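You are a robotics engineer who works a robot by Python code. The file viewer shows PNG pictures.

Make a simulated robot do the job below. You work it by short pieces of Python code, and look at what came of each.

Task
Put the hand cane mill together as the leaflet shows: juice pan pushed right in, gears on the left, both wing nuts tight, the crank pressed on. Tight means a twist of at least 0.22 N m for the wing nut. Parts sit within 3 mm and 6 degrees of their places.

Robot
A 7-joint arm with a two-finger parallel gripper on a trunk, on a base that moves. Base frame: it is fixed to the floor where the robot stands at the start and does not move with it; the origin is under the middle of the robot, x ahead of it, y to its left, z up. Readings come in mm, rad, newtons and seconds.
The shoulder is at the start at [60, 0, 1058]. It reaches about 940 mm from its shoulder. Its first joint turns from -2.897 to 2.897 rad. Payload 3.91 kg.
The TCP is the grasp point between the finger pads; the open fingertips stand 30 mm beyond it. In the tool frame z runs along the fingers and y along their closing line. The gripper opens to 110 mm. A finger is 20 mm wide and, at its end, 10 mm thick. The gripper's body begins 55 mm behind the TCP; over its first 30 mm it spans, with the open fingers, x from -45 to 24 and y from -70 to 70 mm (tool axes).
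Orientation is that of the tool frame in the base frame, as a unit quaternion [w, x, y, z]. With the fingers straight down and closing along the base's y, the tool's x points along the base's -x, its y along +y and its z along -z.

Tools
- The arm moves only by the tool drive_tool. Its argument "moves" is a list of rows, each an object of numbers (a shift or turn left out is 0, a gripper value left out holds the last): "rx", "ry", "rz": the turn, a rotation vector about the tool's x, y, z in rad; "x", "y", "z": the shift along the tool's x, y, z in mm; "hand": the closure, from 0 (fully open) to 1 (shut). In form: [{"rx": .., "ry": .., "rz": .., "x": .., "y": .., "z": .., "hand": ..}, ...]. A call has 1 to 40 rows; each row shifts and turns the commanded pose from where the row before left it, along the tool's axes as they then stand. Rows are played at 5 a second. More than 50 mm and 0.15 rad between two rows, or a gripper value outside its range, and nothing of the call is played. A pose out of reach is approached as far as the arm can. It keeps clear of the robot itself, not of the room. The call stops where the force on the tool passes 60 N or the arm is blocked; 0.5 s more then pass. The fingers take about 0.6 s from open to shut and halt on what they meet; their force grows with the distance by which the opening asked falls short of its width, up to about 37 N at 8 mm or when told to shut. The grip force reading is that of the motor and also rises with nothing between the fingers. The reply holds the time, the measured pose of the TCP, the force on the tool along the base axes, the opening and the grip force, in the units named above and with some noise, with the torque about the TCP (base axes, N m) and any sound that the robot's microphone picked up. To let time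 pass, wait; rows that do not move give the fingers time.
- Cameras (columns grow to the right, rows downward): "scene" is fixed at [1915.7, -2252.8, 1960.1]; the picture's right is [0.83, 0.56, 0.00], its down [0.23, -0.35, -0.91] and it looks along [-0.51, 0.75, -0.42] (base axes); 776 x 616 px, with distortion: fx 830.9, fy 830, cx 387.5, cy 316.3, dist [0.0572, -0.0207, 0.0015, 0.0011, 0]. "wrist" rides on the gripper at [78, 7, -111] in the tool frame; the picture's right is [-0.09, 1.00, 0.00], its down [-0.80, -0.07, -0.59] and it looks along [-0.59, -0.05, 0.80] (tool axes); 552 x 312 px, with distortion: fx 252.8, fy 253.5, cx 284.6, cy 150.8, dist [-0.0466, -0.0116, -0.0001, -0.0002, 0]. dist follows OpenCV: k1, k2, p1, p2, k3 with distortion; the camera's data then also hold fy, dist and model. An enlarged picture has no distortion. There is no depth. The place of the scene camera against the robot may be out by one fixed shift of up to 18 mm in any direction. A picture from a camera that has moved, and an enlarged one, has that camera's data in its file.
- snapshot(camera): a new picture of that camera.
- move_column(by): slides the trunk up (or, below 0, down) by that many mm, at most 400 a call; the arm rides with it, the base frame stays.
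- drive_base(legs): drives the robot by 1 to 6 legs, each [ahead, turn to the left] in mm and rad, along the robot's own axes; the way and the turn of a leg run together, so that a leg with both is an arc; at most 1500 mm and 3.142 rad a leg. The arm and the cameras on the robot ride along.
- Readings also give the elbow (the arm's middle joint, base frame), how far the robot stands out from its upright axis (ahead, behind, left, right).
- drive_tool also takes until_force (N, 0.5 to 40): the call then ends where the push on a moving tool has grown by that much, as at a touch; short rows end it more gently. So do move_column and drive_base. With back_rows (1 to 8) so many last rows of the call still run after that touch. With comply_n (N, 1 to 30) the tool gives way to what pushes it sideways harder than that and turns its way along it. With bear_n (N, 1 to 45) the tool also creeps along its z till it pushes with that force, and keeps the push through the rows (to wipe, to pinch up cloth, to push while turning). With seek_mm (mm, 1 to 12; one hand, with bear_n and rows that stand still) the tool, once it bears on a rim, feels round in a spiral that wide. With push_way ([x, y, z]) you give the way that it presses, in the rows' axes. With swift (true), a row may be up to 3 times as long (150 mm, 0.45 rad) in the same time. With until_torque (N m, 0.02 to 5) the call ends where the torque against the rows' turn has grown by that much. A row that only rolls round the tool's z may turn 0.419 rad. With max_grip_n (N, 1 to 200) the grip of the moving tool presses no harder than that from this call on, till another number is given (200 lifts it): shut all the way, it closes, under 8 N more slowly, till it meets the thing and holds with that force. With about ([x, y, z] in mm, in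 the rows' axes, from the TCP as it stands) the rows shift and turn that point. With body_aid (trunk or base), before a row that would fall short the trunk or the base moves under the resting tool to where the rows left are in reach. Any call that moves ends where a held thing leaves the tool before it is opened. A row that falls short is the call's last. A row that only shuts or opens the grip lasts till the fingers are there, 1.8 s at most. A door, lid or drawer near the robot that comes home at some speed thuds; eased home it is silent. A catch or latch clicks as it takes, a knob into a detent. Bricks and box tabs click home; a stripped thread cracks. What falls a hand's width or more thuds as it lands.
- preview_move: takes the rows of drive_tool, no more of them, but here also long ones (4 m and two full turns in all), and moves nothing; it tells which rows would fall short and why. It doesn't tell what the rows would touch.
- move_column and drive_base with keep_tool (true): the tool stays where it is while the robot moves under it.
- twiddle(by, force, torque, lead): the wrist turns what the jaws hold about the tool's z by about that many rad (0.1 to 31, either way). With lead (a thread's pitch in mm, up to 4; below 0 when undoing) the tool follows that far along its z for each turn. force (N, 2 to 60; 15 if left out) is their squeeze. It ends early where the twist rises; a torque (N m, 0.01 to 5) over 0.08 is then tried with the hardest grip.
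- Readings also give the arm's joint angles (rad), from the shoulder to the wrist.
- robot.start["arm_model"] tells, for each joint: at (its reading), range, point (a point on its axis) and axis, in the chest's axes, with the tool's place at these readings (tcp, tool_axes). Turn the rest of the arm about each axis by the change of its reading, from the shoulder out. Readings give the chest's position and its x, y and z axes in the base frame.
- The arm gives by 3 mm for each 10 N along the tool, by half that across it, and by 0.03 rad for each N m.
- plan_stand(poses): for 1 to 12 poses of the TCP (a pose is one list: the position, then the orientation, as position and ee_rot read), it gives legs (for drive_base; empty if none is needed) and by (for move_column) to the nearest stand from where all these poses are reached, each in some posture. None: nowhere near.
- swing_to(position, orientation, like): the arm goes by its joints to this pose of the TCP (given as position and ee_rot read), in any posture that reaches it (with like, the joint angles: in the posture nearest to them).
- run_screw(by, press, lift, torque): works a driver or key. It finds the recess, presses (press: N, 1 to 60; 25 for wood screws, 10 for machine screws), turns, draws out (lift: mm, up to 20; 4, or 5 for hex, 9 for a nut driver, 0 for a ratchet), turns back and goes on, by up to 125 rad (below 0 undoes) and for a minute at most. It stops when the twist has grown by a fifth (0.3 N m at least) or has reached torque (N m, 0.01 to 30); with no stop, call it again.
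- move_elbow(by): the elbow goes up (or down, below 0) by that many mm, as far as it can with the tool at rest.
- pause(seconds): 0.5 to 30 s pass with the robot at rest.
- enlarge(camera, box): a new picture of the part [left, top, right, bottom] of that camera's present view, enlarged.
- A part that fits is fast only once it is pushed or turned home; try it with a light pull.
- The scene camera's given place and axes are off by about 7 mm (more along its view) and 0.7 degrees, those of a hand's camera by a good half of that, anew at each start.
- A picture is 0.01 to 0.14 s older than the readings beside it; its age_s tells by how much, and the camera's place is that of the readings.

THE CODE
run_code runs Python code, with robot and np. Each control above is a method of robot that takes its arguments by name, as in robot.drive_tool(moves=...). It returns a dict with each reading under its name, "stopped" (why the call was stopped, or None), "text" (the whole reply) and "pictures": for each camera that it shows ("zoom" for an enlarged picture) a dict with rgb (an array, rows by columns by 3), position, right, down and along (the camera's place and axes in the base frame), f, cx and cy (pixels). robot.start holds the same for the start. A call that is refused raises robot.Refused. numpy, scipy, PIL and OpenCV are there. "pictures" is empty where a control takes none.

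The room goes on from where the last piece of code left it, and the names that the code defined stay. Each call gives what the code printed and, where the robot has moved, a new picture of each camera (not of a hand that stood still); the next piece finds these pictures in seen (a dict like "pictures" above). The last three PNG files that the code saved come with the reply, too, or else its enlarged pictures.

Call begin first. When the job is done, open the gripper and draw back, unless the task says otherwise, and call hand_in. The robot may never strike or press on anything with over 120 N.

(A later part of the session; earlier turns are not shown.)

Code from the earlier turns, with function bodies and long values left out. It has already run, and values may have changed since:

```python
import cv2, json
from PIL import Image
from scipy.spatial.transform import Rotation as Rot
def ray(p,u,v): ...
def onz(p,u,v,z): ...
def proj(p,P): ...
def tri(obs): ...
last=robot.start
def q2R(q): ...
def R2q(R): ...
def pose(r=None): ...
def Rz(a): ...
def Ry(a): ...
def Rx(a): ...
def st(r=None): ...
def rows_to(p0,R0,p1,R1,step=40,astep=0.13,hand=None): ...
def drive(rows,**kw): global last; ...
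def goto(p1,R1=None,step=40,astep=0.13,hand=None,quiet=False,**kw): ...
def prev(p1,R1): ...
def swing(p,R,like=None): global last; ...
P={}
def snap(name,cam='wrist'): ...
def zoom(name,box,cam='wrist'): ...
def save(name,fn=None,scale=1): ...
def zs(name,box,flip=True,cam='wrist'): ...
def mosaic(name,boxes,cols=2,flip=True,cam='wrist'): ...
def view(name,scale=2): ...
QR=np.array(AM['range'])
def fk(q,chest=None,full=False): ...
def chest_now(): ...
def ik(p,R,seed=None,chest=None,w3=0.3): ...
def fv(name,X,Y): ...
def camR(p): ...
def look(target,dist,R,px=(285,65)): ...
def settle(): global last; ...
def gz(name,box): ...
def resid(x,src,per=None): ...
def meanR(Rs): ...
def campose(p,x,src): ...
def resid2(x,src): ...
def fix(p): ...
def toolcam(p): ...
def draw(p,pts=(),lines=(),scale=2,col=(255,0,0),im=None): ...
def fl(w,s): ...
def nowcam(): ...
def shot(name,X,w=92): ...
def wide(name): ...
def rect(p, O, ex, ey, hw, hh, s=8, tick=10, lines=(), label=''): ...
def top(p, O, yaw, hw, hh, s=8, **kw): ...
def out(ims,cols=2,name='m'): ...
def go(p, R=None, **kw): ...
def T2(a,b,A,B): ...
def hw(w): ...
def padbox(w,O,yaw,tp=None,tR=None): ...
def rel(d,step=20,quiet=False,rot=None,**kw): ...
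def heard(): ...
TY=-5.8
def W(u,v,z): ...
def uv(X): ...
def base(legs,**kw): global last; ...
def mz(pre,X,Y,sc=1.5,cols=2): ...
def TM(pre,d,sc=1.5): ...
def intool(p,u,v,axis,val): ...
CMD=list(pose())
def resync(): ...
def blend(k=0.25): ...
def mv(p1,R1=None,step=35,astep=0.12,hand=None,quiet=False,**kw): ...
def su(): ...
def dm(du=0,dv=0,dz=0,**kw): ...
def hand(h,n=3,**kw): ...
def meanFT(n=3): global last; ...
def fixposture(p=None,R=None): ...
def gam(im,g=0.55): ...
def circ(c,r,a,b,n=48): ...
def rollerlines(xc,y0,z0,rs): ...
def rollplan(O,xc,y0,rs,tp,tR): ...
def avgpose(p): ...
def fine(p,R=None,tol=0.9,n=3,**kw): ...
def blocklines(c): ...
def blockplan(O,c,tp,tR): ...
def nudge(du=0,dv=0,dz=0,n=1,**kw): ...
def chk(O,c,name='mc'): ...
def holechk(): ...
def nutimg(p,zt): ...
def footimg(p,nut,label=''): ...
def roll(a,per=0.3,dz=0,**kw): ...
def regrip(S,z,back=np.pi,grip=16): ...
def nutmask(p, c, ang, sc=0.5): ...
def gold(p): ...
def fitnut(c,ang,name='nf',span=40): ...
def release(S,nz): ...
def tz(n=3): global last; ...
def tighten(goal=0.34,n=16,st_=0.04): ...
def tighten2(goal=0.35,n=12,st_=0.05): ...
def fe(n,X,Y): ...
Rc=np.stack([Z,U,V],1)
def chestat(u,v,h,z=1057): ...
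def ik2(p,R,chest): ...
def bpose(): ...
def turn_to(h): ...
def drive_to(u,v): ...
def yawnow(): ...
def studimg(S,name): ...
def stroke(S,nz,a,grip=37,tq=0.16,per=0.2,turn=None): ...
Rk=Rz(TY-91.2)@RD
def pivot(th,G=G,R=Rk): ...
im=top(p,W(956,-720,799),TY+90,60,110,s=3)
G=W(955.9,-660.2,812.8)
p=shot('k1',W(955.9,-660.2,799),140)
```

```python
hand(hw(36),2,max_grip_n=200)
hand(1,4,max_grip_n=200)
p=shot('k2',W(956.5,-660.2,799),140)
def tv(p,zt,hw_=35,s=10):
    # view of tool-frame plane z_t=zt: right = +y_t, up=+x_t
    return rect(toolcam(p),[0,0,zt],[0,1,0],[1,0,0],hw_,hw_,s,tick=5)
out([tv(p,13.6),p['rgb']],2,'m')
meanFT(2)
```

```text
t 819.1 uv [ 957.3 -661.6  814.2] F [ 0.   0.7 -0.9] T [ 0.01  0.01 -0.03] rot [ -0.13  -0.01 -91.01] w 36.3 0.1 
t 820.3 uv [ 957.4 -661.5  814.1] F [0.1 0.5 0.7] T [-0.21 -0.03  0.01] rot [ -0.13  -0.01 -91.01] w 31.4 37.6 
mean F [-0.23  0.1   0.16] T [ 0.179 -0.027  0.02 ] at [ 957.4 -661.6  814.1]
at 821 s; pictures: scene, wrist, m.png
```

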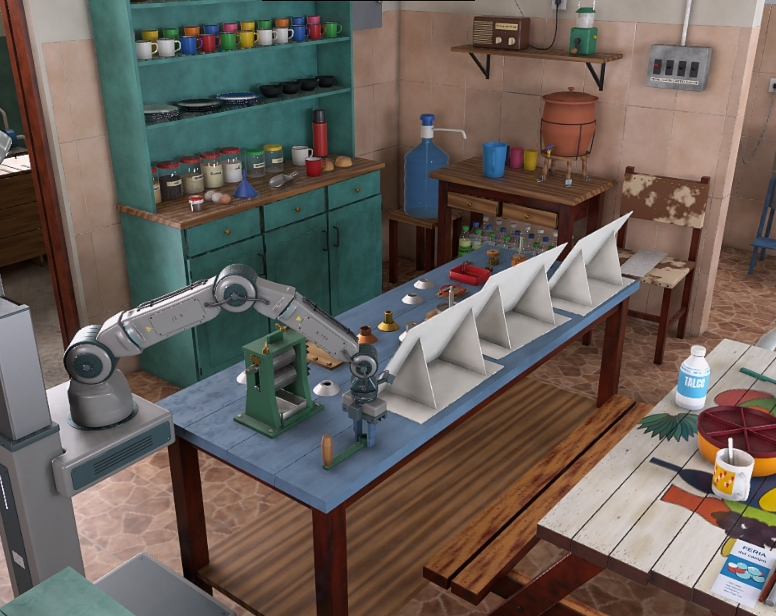

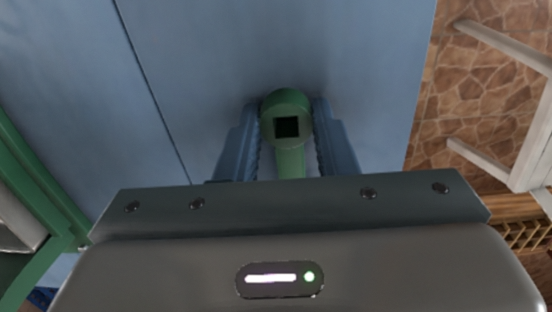

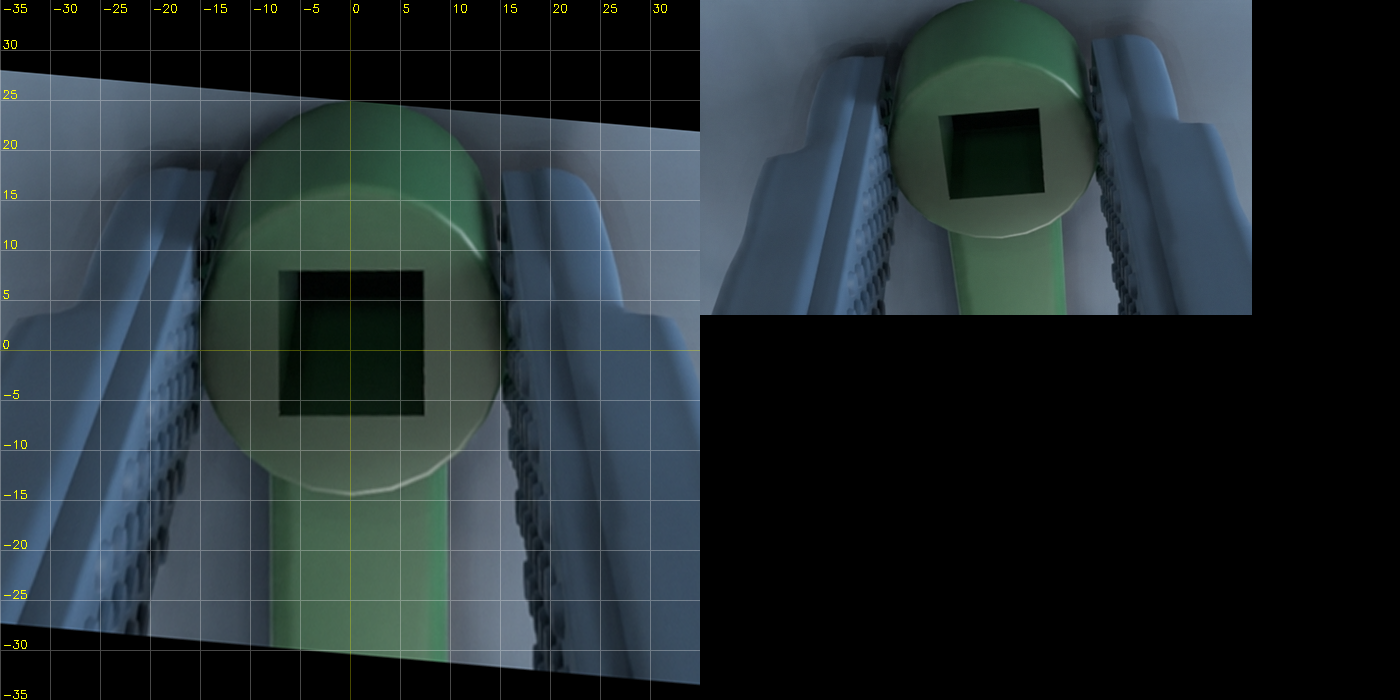

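```python
G=W(956.8,-660.8,813.3)
PV=W(953.7,-806.5,780.4)
CMD[0]=G.copy();CMD[1]=Rk.copy()
def path(ps,**kw):
    rows=[]
    for p,R in ps:
        rows+=rows_to(CMD[0],CMD[1],p,R,45,0.14,None);CMD[0],CMD[1]=p.copy(),R.copy()
    r=drive(rows,**kw)
    if r['stopped']: resync()
    su();return r
path([pivot(t,G,Rk) for t in np.arange(2.5,36,2.5)])
print(uv(CMD[0]))
p=shot('k3',pose()[0]+pose()[1]@[0,0,13.6],140)
out([tv(p,13.6),p['rgb']],2,'m')
zs('sc',[290,340,430,490],False,'scene')
meanFT(1)
```

```text
t 824.6 uv [ 954.2 -705.8  890. ] F [ 0.7 -0.4 -0.7] T [-0.11 -0.05  0.03] rot [ 27.47  27.27 -88.  ] w 31.4 36.6 
[ 955.853 -706.016  890.939]
sc (616, 776, 3)
mean F [ 0.14 -0.55 -0.86] T [-0.045 -0.055 -0.01 ] at [ 954.2 -705.8  890.2]
at 825 s; pictures: scene, wrist, m.png, sc.png
```

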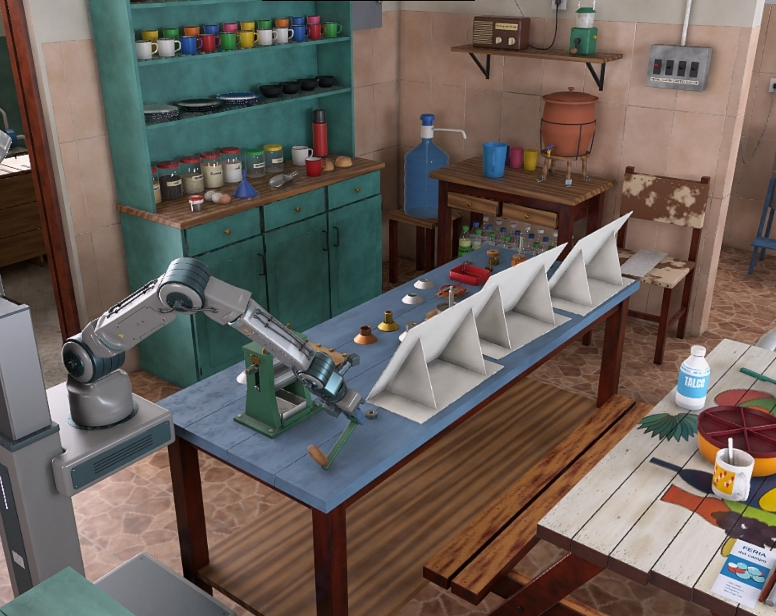

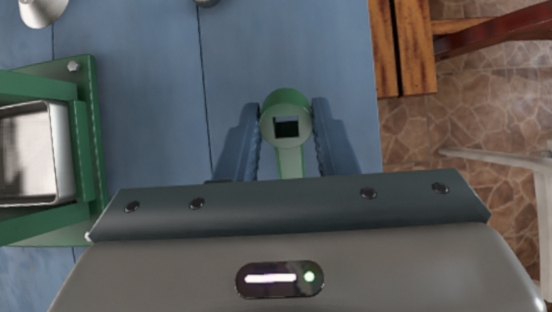

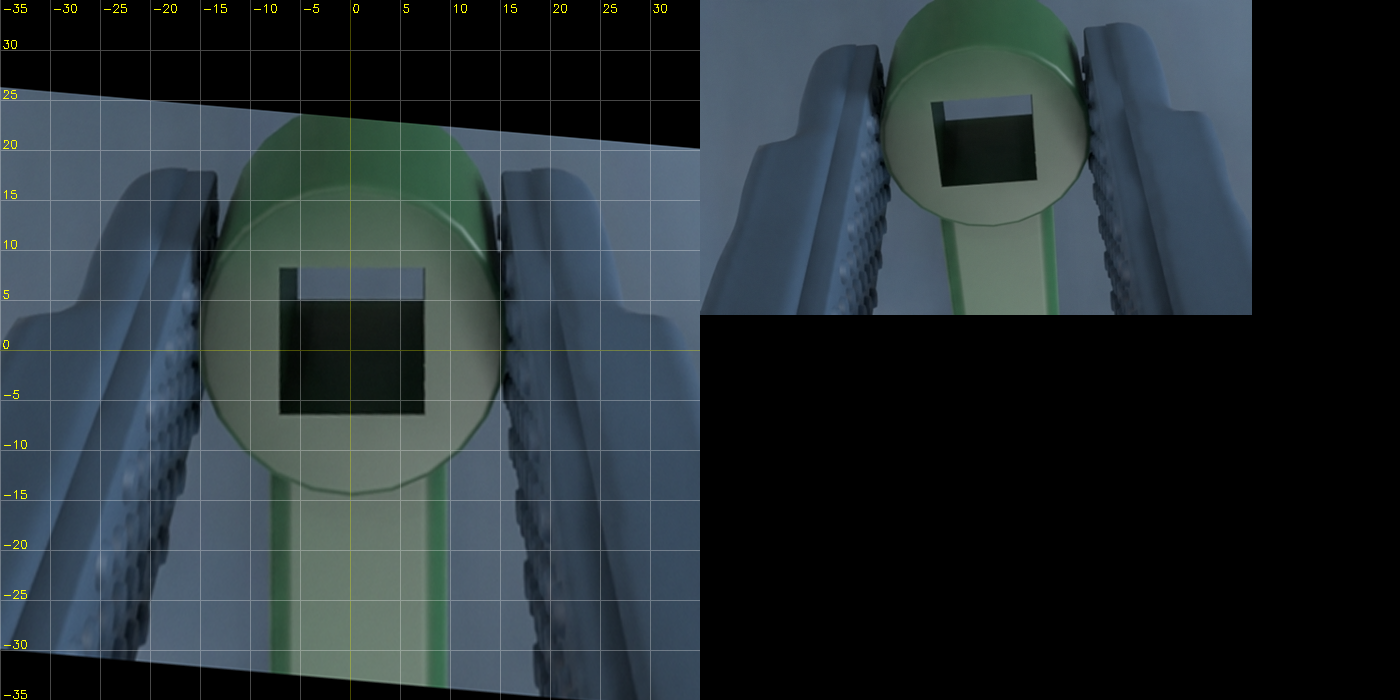

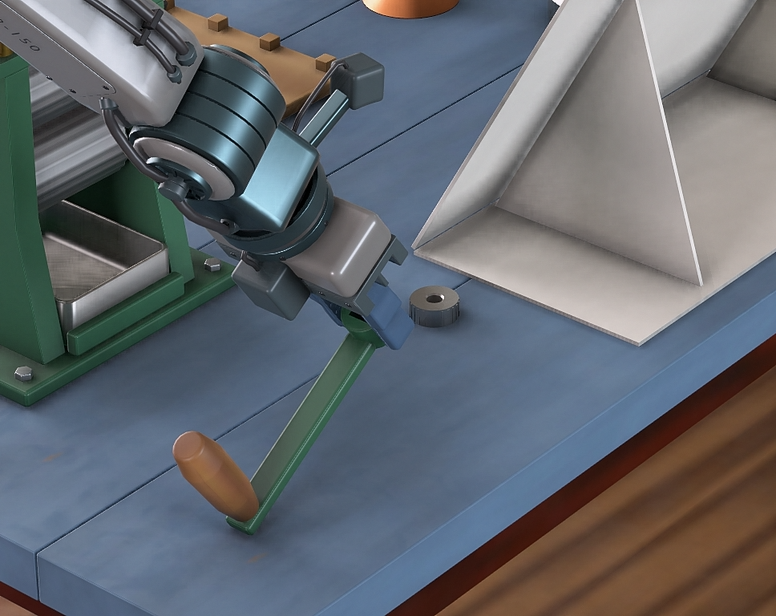

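```python
path([pivot(t,G,Rk) for t in np.arange(38,69,3)])
ps=[]
for i,t in enumerate(np.linspace(70,90,8)):
    p,R=pivot(t,G,Rk);ps.append((p+[0,0,5*(i+1)],R))
path(ps)
print(uv(CMD[0]),last['joint angles'],uv(last['elbow']))
p=shot('k4',pose()[0]+pose()[1]@[0,0,13.6],140)
out([tv(p,13.6),p['rgb']],2,'m')
zs('sc',[250,320,410,480],False,'scene')
meanFT(2)
```

```text
t 827.7 uv [ 952.4 -781.8  929.2] F [-0.8  0.6  4. ] T [-0.01 -0.02  0.02] rot [ 53.71  52.38 -79.41] w 31.4 37.2 
t 829.7 uv [ 952.8 -839.8  966.6] F [-0.3 -0.4 -2.6] T [-0.03 -0.01  0.  ] rot [ 69.88  68.85 -70.02] w 31.4 36.9 
[ 953.059 -839.394  966.133] [2.375, 1.559, 1.319, 1.932, 0.41, 0.475, 1.031] [  773.033 -1337.628  1053.   ]
sc (616, 776, 3)
mean F [ 0.05 -0.03 -3.2 ] T [-0.007  0.019  0.005] at [ 953.1 -839.7  966.2]
at 831 s; pictures: scene, wrist, m.png, sc.png
```

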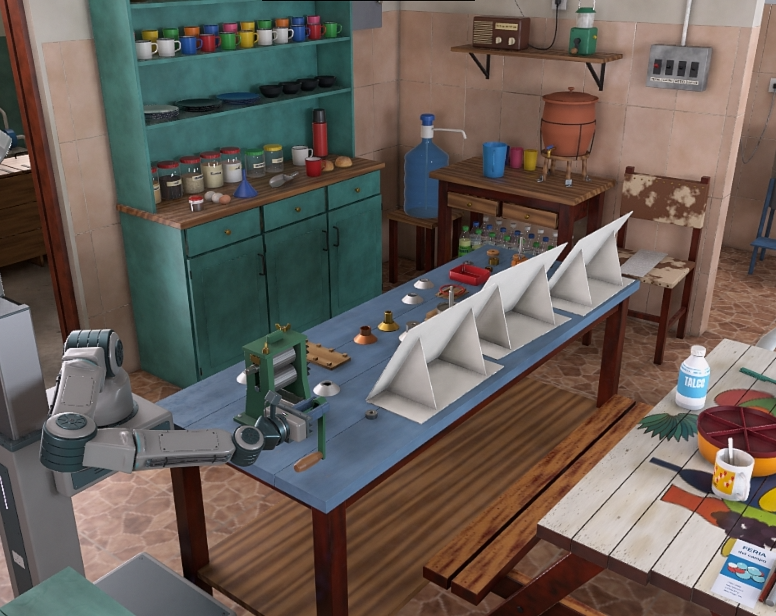

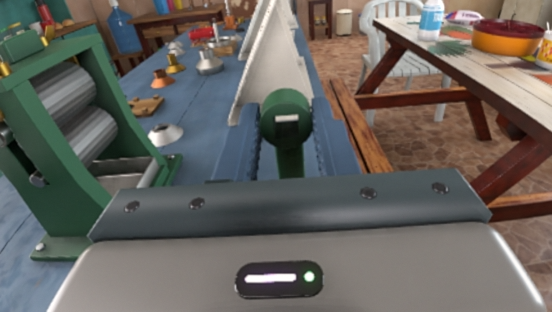

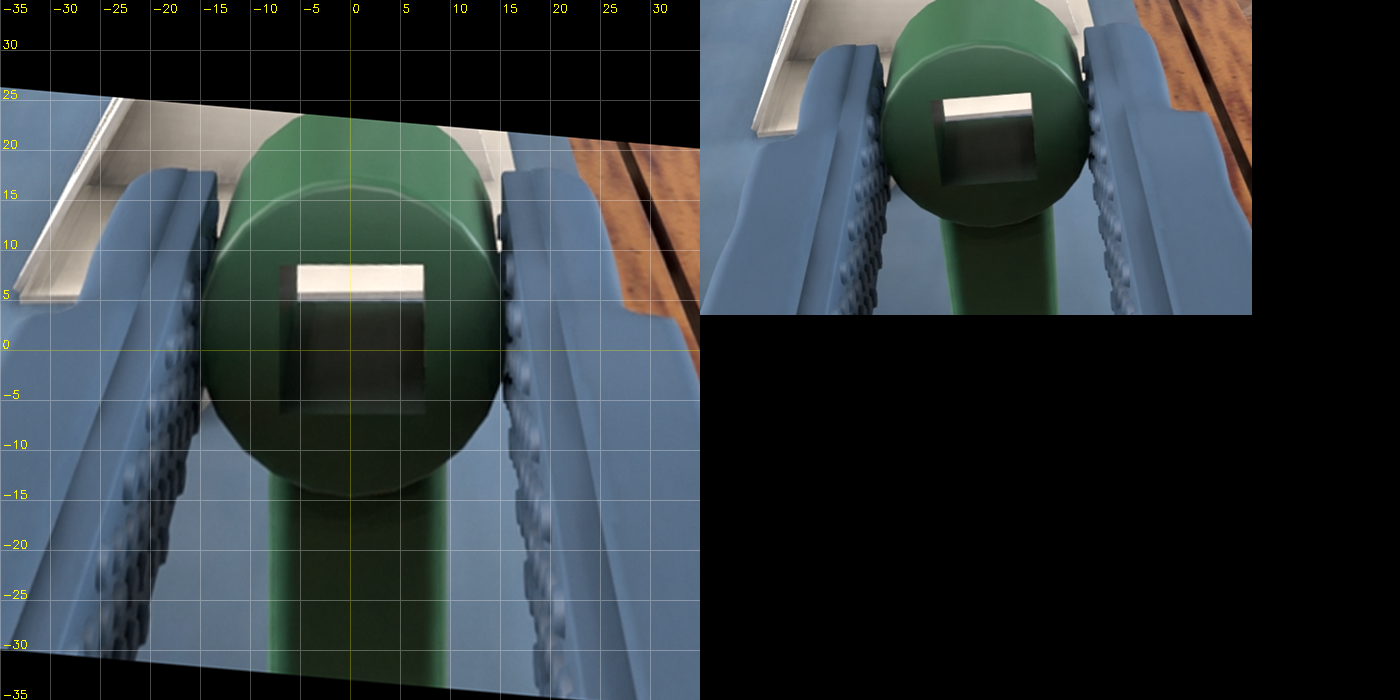

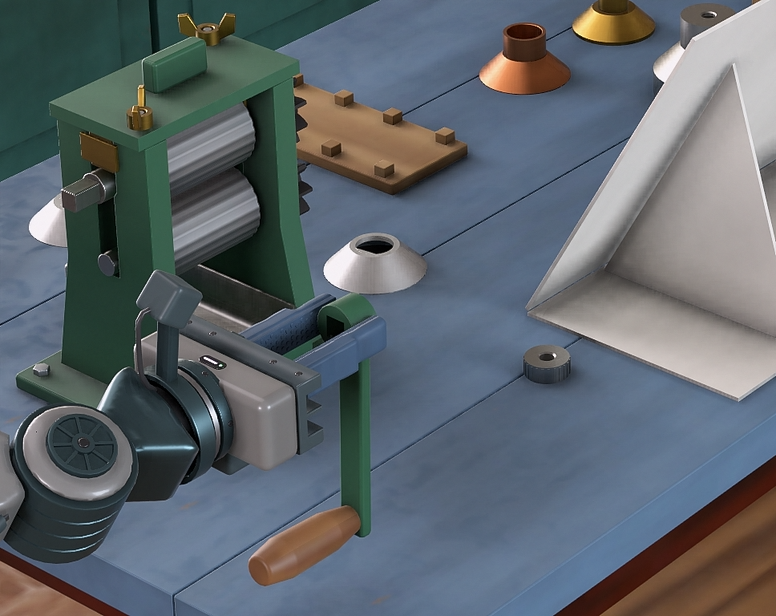

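```python
last=robot.move_elbow(by=250);st();print(last['joint angles'],uv(last['elbow']));resync();su()
print(QR)
for sv in (-1300,-1350,-1400,-1450):
  for su_ in (481,):
    ch=chestat(su_,sv,90)
    for vv in (-880,-808):
        q,e=ik(W(682,vv,953),Rc,seed=[0.75,0.77,0,2.43,2.39,1.61,-0.03],chest=ch)
        print(su_,sv,vv,q.round(2),round(e,3))
    q,e=ik(W(953,-840,966),Rc,seed=[1.48,0.94,0,1.89,1.68,1.54,0.3],chest=ch);print('   at now',q.round(2),round(e,3))
```

```text
t 833.0 pos [862.4, -930.5, 966.1] q [-0.469, 0.531, 0.47, 0.527] F [0.1, -0.2, -2.8] T [-0.01, -0.01, 0.02] w 31.4 gf 37.3 stop None
[1.635, 0.859, 0.194, 1.932, 1.599, 1.401, 0.353] [  792.503 -1099.843  1278.5  ]
t 833.0 uv [ 952.  -838.6  966.1] F [ 0.1 -0.2 -2.8] T [-0.01 -0.01  0.02] rot [ 69.74  68.69 -70.29] w 31.4 37.3 
  >> out of reach, approached as far as the arm can: row 1
[[-2.862  2.862]
 [-1.466  2.059]
 [-2.566  2.566]
 [ 0.035  2.566]
 [-2.862  2.862]
 [-2.007  2.007]
 [-3.002  3.002]]
481 -1300 -880 [ 0.87  0.79 -0.05  2.56  2.21  1.73 -0.14] 1.792
481 -1300 -808 [ 0.72  0.77  0.    2.45  2.42  1.62 -0.05] 0.0
   at now [1.18 0.9  0.   1.78 1.93 1.4  0.43] 0.0
481 -1350 -880 [ 0.78  0.76  0.    2.49  2.36  1.65 -0.08] 0.0
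481 -1350 -808 [0.63 0.78 0.   2.33 2.51 1.54 0.02] 0.0
   at now [1.09 0.93 0.   1.7  2.   1.34 0.46] 0.0
481 -1400 -880 [ 0.67  0.77  0.    2.39  2.47  1.58 -0.01] 0.0
481 -1400 -808 [0.55 0.8  0.   2.21 2.59 1.45 0.07] 0.0
   at now [1.01 0.97 0.   1.6  2.05 1.28 0.5 ] 0.0
481 -1450 -880 [0.58 0.79 0.   2.26 2.56 1.5  0.05] 0.0
481 -1450 -808 [0.49 0.84 0.   2.07 2.64 1.36 0.11] 0.0
   at now [0.94 1.02 0.   1.47 2.1  1.21 0.55] 0.0
at 833 s; pictures: scene, wrist
```

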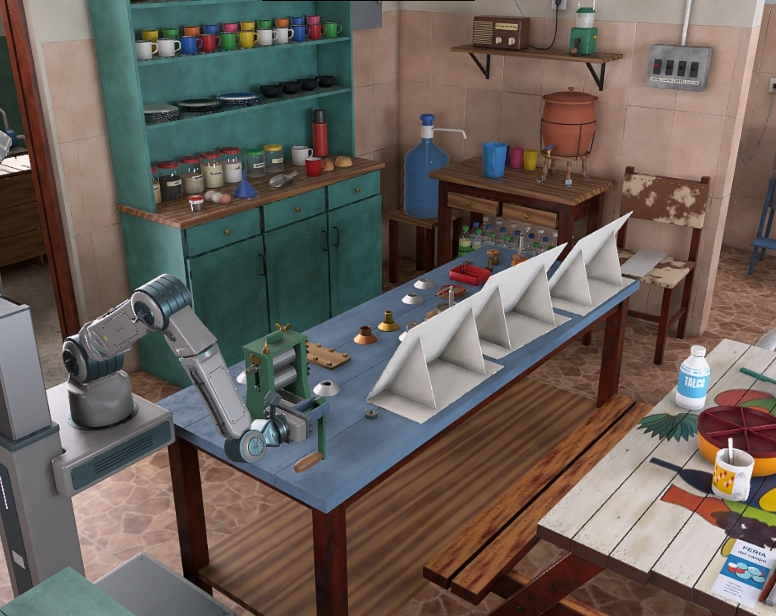

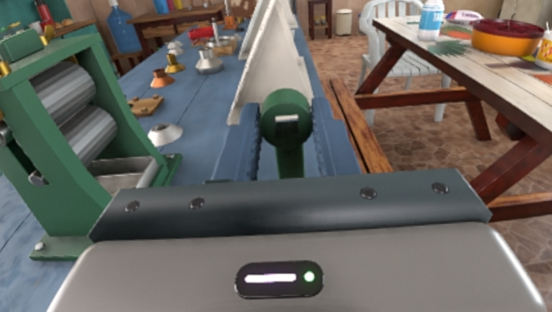

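```python
print(bpose())
print(last['text'])
base([[-130,0]],keep_tool=True);resync();su()
if not last['stopped']:
    base([[-130,0]],keep_tool=True);resync();su()
print(last['joint angles'],uv(last['elbow']))
```

```text
(np.float64(480.7932251238408), np.float64(-1148.1907396748225), np.float64(90.12418374705732))
time: 833.0
position: [862.4, -930.5, 966.1]
ee_rot: [-0.469, 0.531, 0.47, 0.527]
force: [0.1, -0.2, -2.8]
wrist_torque: [-0.01, -0.01, 0.02]
grip_width: 31.4
gripper_force: 37.3
joint angles: [1.635, 0.859, 0.194, 1.932, 1.599, 1.401, 0.353]
elbow: [677.3, -1174.3, 1278.5]
out of reach, approached as far as the arm can: row 1
trunk travel left (down, up): [-502.0, 108.0]
robot x, y, heading: [360.5, -1191.0, 1.472]
stands out: [339.0, 259.0, 258.0, 527.0]
chest position: [362.3, -1190.9, 1055.6]
chest axes: [[0.0989, 0.9951, -0.0003], [-0.9951, 0.0989, 0.0002], [0.0002, 0.0003, 1.0]]
t 836.3 pos [862.1, -934.6, 965.4] q [-0.468, 0.532, 0.468, 0.528] F [-0.5, 0.1, -3.1] T [0.01, -0.01, 0.02] w 31.4 gf 37.0 stop None
base [349.3, -1322.1, 1.468] [  481.118 -1280.033     0.   ] 89.91020432520484 chest [  481.4   -1281.814  1057.7  ]
t 836.3 uv [ 952.1 -842.7  965.4] F [-0.5  0.  -3.1] T [ 0.01 -0.01  0.02] rot [ 69.96  68.64 -70.52] w 31.4 37.0 
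t 839.5 pos [861.7, -932.5, 966.5] q [-0.469, 0.532, 0.469, 0.527] F [0.3, 0.5, -3.1] T [-0.05, 0.0, 0.02] w 31.4 gf 36.7 stop None
base [338.2, -1456.1, 1.475] [  483.617 -1414.469     0.   ] 90.31127478179643 chest [  482.993 -1410.31   1056.9  ]
t 839.5 uv [ 951.5 -840.6  966.5] F [ 0.2  0.5 -3.1] T [-0.05 -0.01  0.02] rot [ 69.77  68.72 -70.46] w 31.4 36.7 
[1.243, 1.011, 0.361, 1.593, 1.922, 1.049, 0.391] [  798.481 -1225.985  1228.8  ]
at 840 s; pictures: scene, wrist
```

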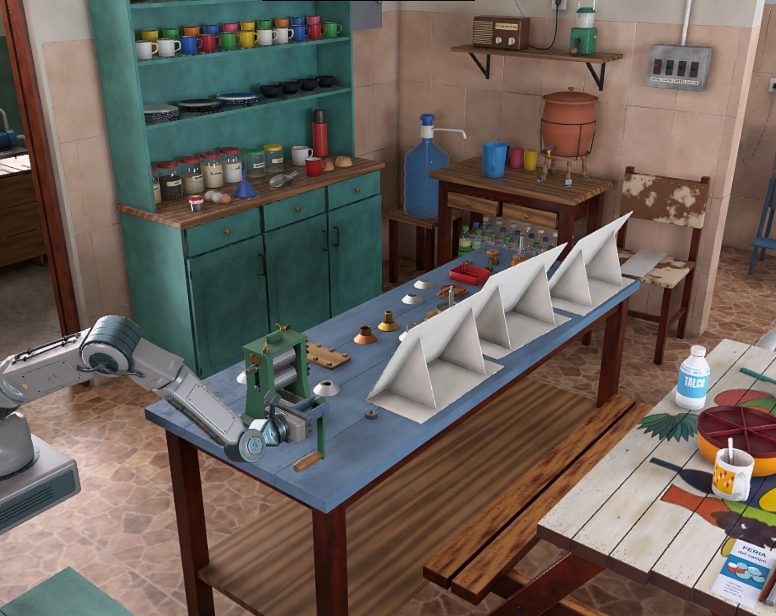

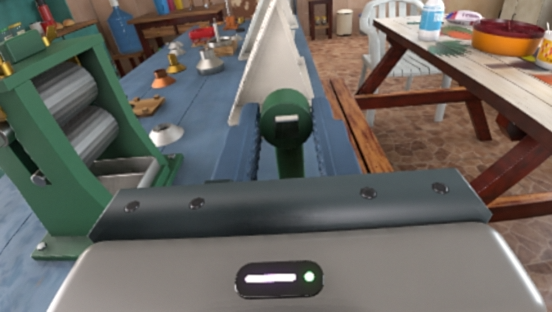

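```python
def rc():
    # deviation of the tool from Rc as rotvec in table axes (deg)
    return uv(np.degrees(Rot.from_matrix(pose()[1]@Rc.T).as_rotvec())).round(2)
mv(W(930,-890,966),Rc,step=18)
mv(W(682,-885,960),Rc,step=22)
print(last['joint angles'],uv(last['elbow']),rc())
fine(W(682,-885,952),Rc);print(rc())
p=shot('k5',pose()[0]+pose()[1]@[0,0,13.6],140)
p2=shot('k6',W(682,-797.6,952.8),140)
out([tv(p,13.6),p2['rgb']],2,'m')
zs('sc',[190,320,320,450],False,'scene')
```

```text
t 840.6 uv [ 931.4 -889.7  965.8] F [ 0.3  0.5 -3.9] T [0.01 0.03 0.03] rot [ 69.27  69.07 -69.11] w 31.4 36.9 
t 843.5 uv [ 683.9 -887.1  959.8] F [ 0.4  0.2 -3.1] T [0.04 0.01 0.  ] rot [ 69.32  69.12 -69.17] w 31.4 36.9 
[1.133, 0.836, 0.504, 2.379, 2.4, 1.323, -0.276] [  749.861 -1205.493  1284.4  ] [-0.05 -0.17  0.01]
t 844.1 uv [ 682.4 -884.8  952.6] F [ 1.2  0.  -2.1] T [0.   0.   0.03] rot [ 69.35  69.15 -69.06] w 31.4 37.4 
[ 0.01 -0.23  0.06]
sc (616, 776, 3)
at 844 s; pictures: scene, wrist, m.png, sc.png
```

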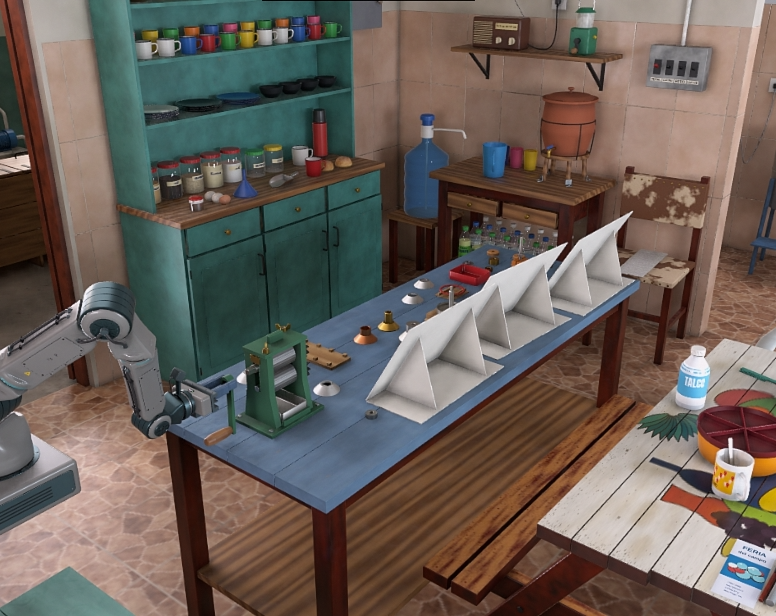

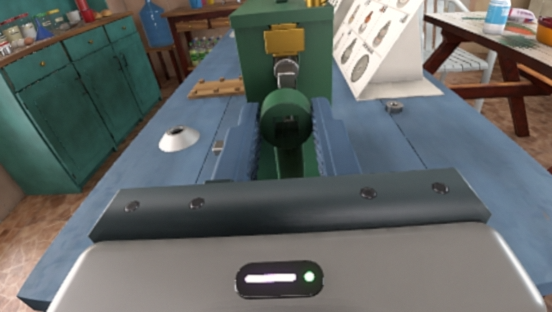

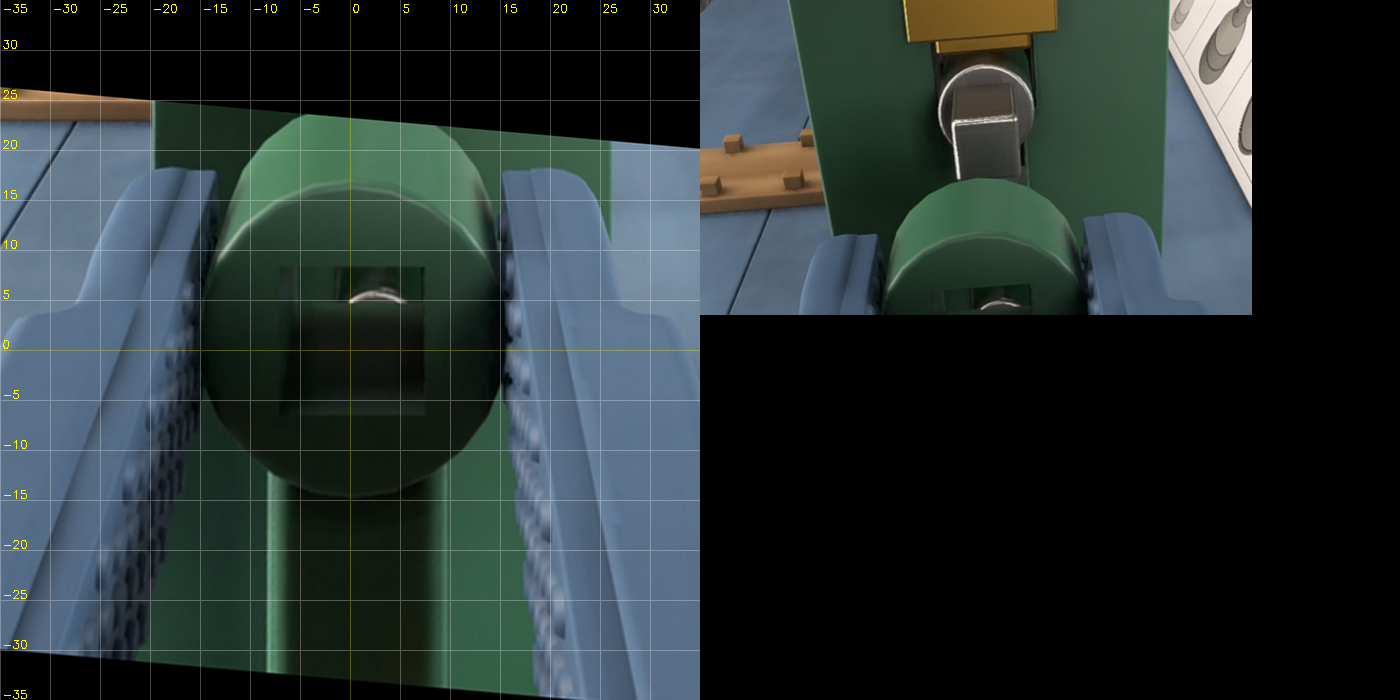

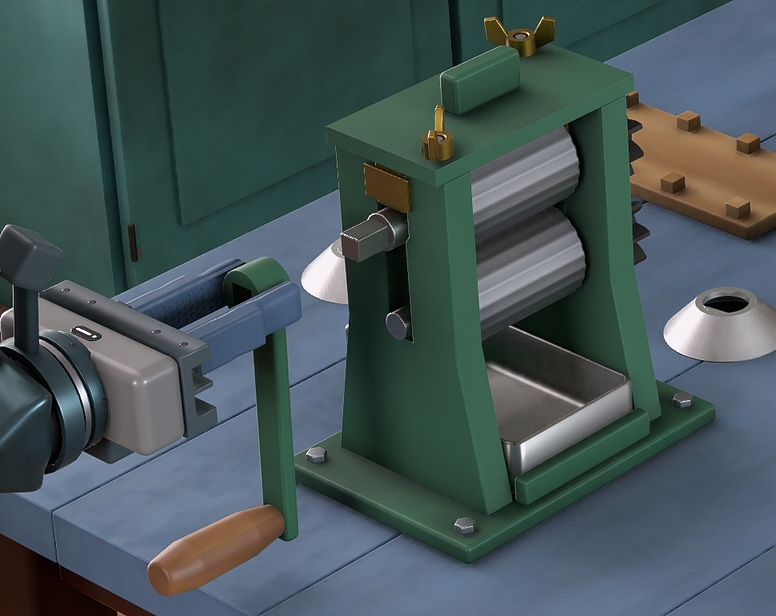

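```python
meanFT(2)
pa=np.mean([robot.pause(seconds=0.5)['position'] for i in range(3)],0);print('avg pos',uv(pa))
p2=shot('k6',W(682,-797.6,952.8),92)
zt=(W(682,-797.6,952.8)-pa)@pose()[1][:,2];print('zt',zt)
sq=lambda a,cx=0,cy=0:[[cx-a,cy-a],[cx+a,cy-a],[cx+a,cy+a],[cx-a,cy+a],[cx-a,cy-a]]
im1=rect(toolcam(p2),[0,0,zt],[0,1,0],[1,0,0],20,20,18,tick=5,lines=[sq(6.8)])
im2=rect(toolcam(p2),[0,0,zt+21.6],[0,1,0],[1,0,0],20,20,18,tick=5,lines=[[[10.5*np.cos(a),10.5*np.sin(a)] for a in np.linspace(0,6.3,60)]])
out([gam(im1,0.7),gam(im2,0.7)],2,'m')
ps=zoom('s1',[195,370,265,455],'scene')
T,R=pa,pose()[1]
L=[[T+R@[x,y,z] for x in (-14,-146)] for y,z in ((9,32.4),(9,25.4),(-9,25.4))]
Image.fromarray(draw(ps,lines=[np.array(l) for l in L],scale=1.5)).save('sc.png')
```

```text
mean F [ 0.17  0.04 -3.24] T [-0.004 -0.005  0.   ] at [ 682.6 -884.8  952.5]
avg pos [ 682.581 -884.851  952.5  ]
zt 87.25053449001831
at 847 s; pictures: scene, wrist, m.png, sc.png
```

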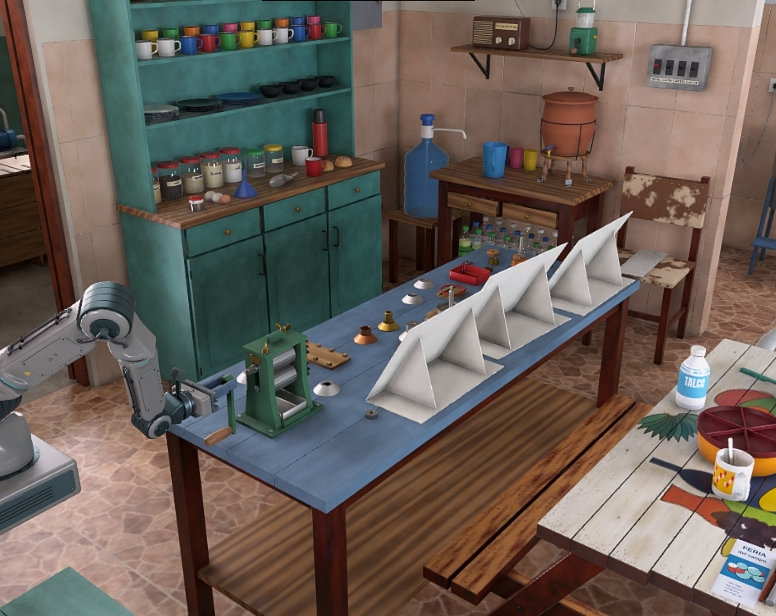

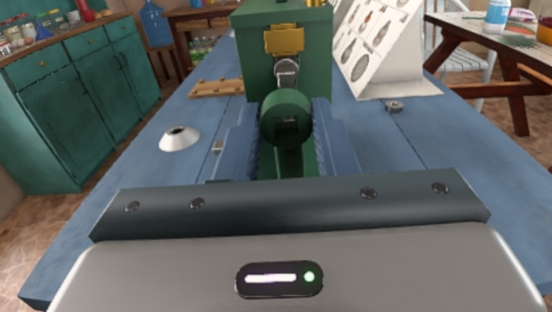

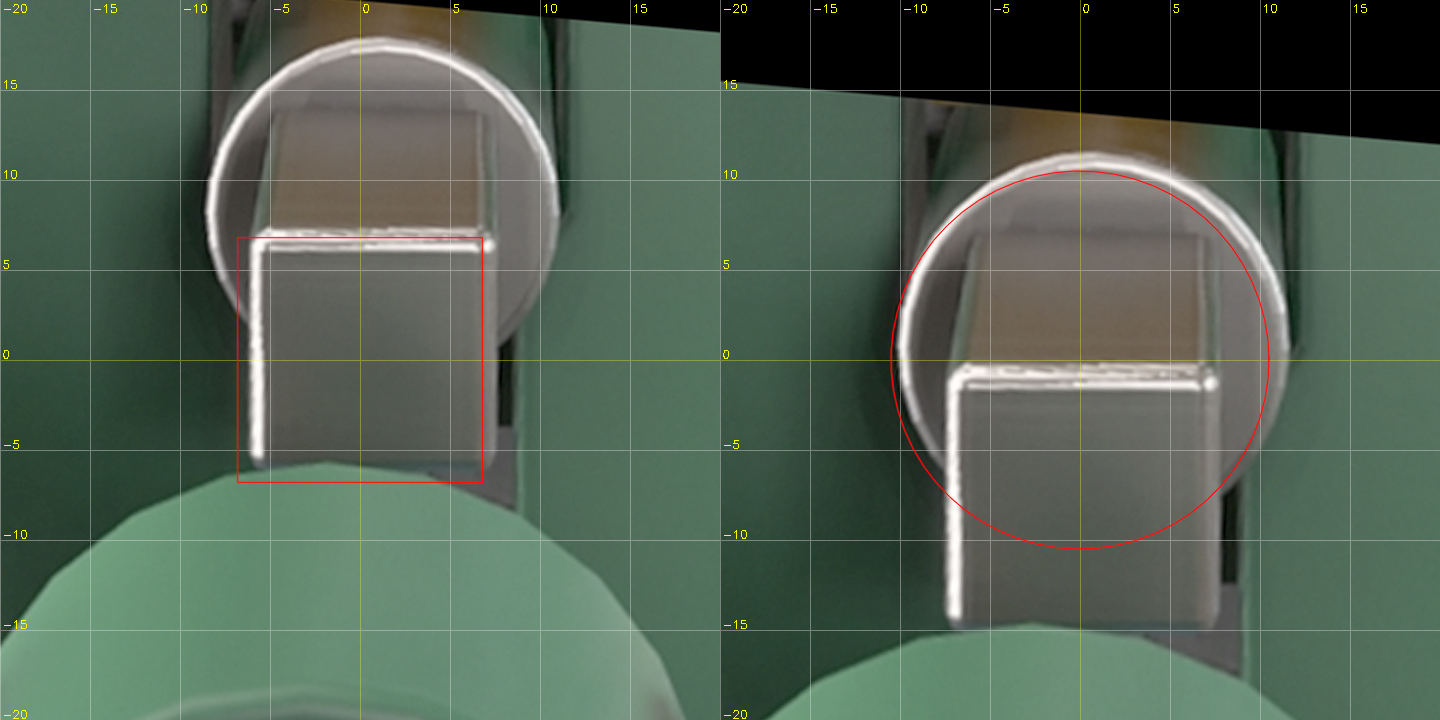

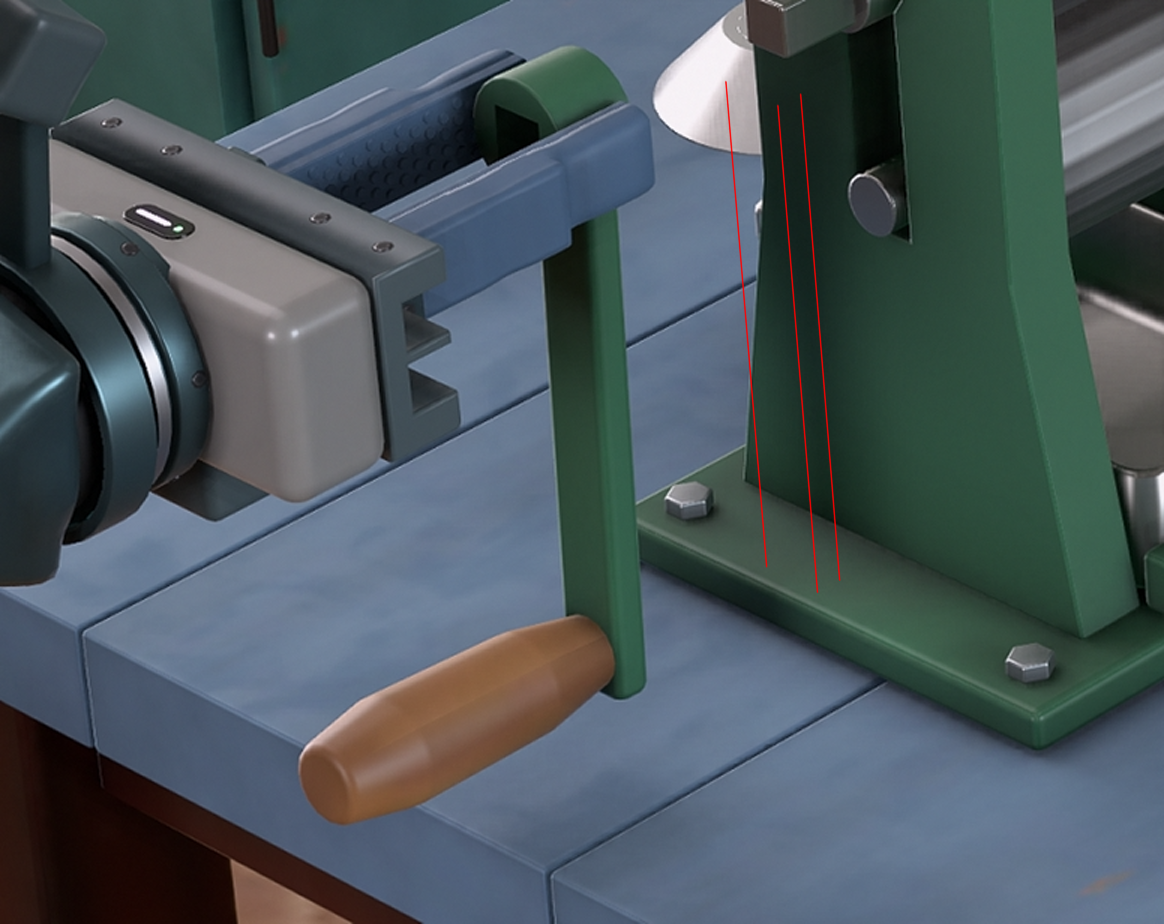

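```python
def apos(n=3):
    global last
    ps=[]
    for i in range(n):
        last=robot.pause(seconds=0.5);ps.append(last['position'])
    return np.mean(ps,0)
def chk(name='k7'):
    pa=apos(2)
    p2=shot(name,W(682,-790,955),110)
    zt=(W(682,-797.6,952.8)-pa)@pose()[1][:,2];print('pos',uv(pa).round(1),'zt',round(zt,1),'rot',rc(),'F',uv(last['mean force']).round(1))
    ci=lambda r,cx=0,cy=0:[[cx+r*np.cos(a),cy+r*np.sin(a)] for a in np.linspace(0,6.3,60)]
    tc=toolcam(p2)
    im1=rect(tc,[0,0,zt],[0,1,0],[1,0,0],18,18,18,tick=5,lines=[sq(6.8,0.1,1.1)])
    im2=rect(tc,[0,0,zt+21.6],[0,1,0],[1,0,0],18,18,18,tick=5,lines=[ci(11,0.1,1.1)])
    im3=rect(tc,[0,0,13.6],[0,1,0],[1,0,0],18,18,18,tick=5,lines=[sq(7.25,0.1,1.0)])
    out([gam(im1,0.7),gam(im2,0.7),gam(im3,0.6)],3,'m')
CMD[0]=pose()[0].copy()
mv(W(683,-850,951.9),Rc,step=9)
chk()
```

```text
t 847.9 uv [ 680.7 -848.8  952.8] F [ 0.4  0.4 -3.2] T [-0.02  0.03 -0.02] rot [ 69.32  69.12 -69.17] w 31.4 37.4 
pos [ 680.7 -848.5  952.9] zt 50.8 rot [-0.04 -0.29  0.12] F [ 0.2 -0.  -3.4]
at 849 s; pictures: scene, wrist, m.png
```

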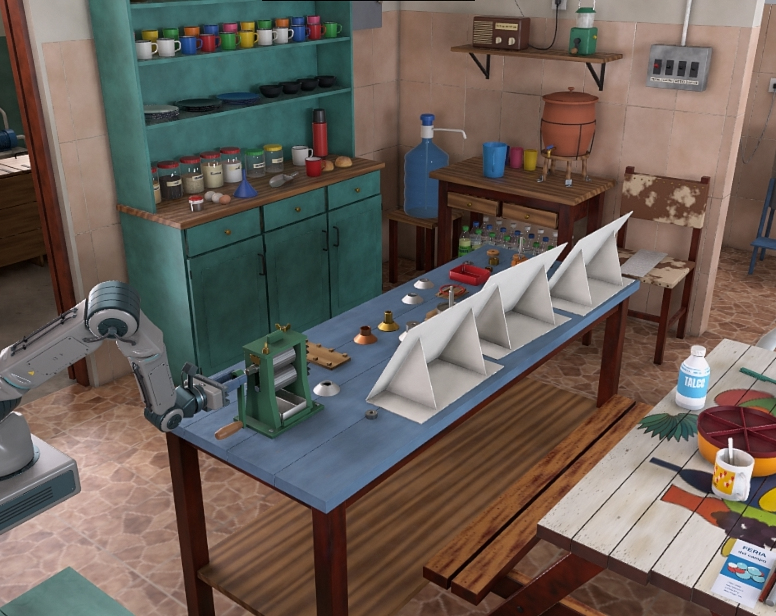

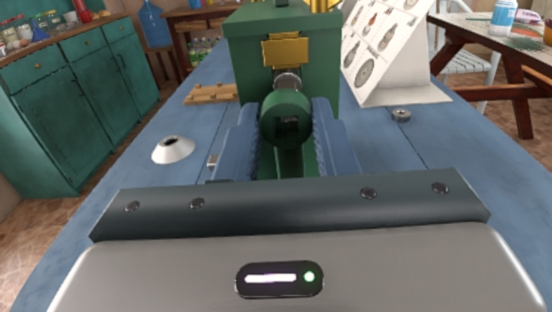

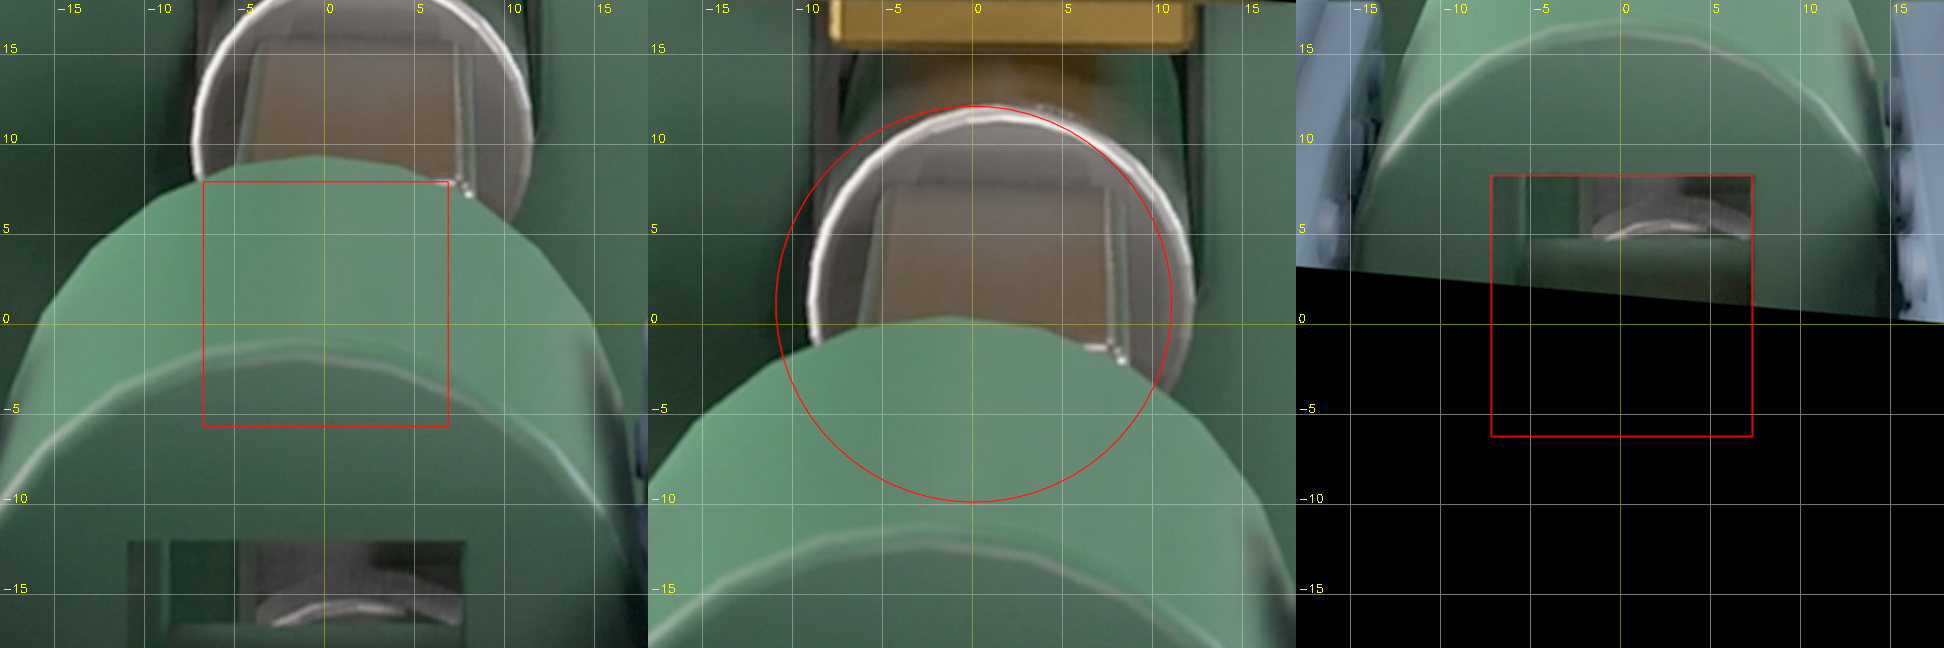

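```python
nudge(1.5,12,0.1,n=3,until_force=5)
chk()
```

```text
t 849.9 uv [ 682.  -837.1  952.9] F [ 0.2  0.2 -3.3] T [-0.02 -0.    0.01] rot [ 69.3  69.1 -69. ] w 31.4 36.6 
pos [ 681.9 -837.1  952.9] zt 39.5 rot [-0.1  -0.23  0.07] F [-0.2  0.  -3.1]
at 851 s; pictures: scene, wrist, m.png
```

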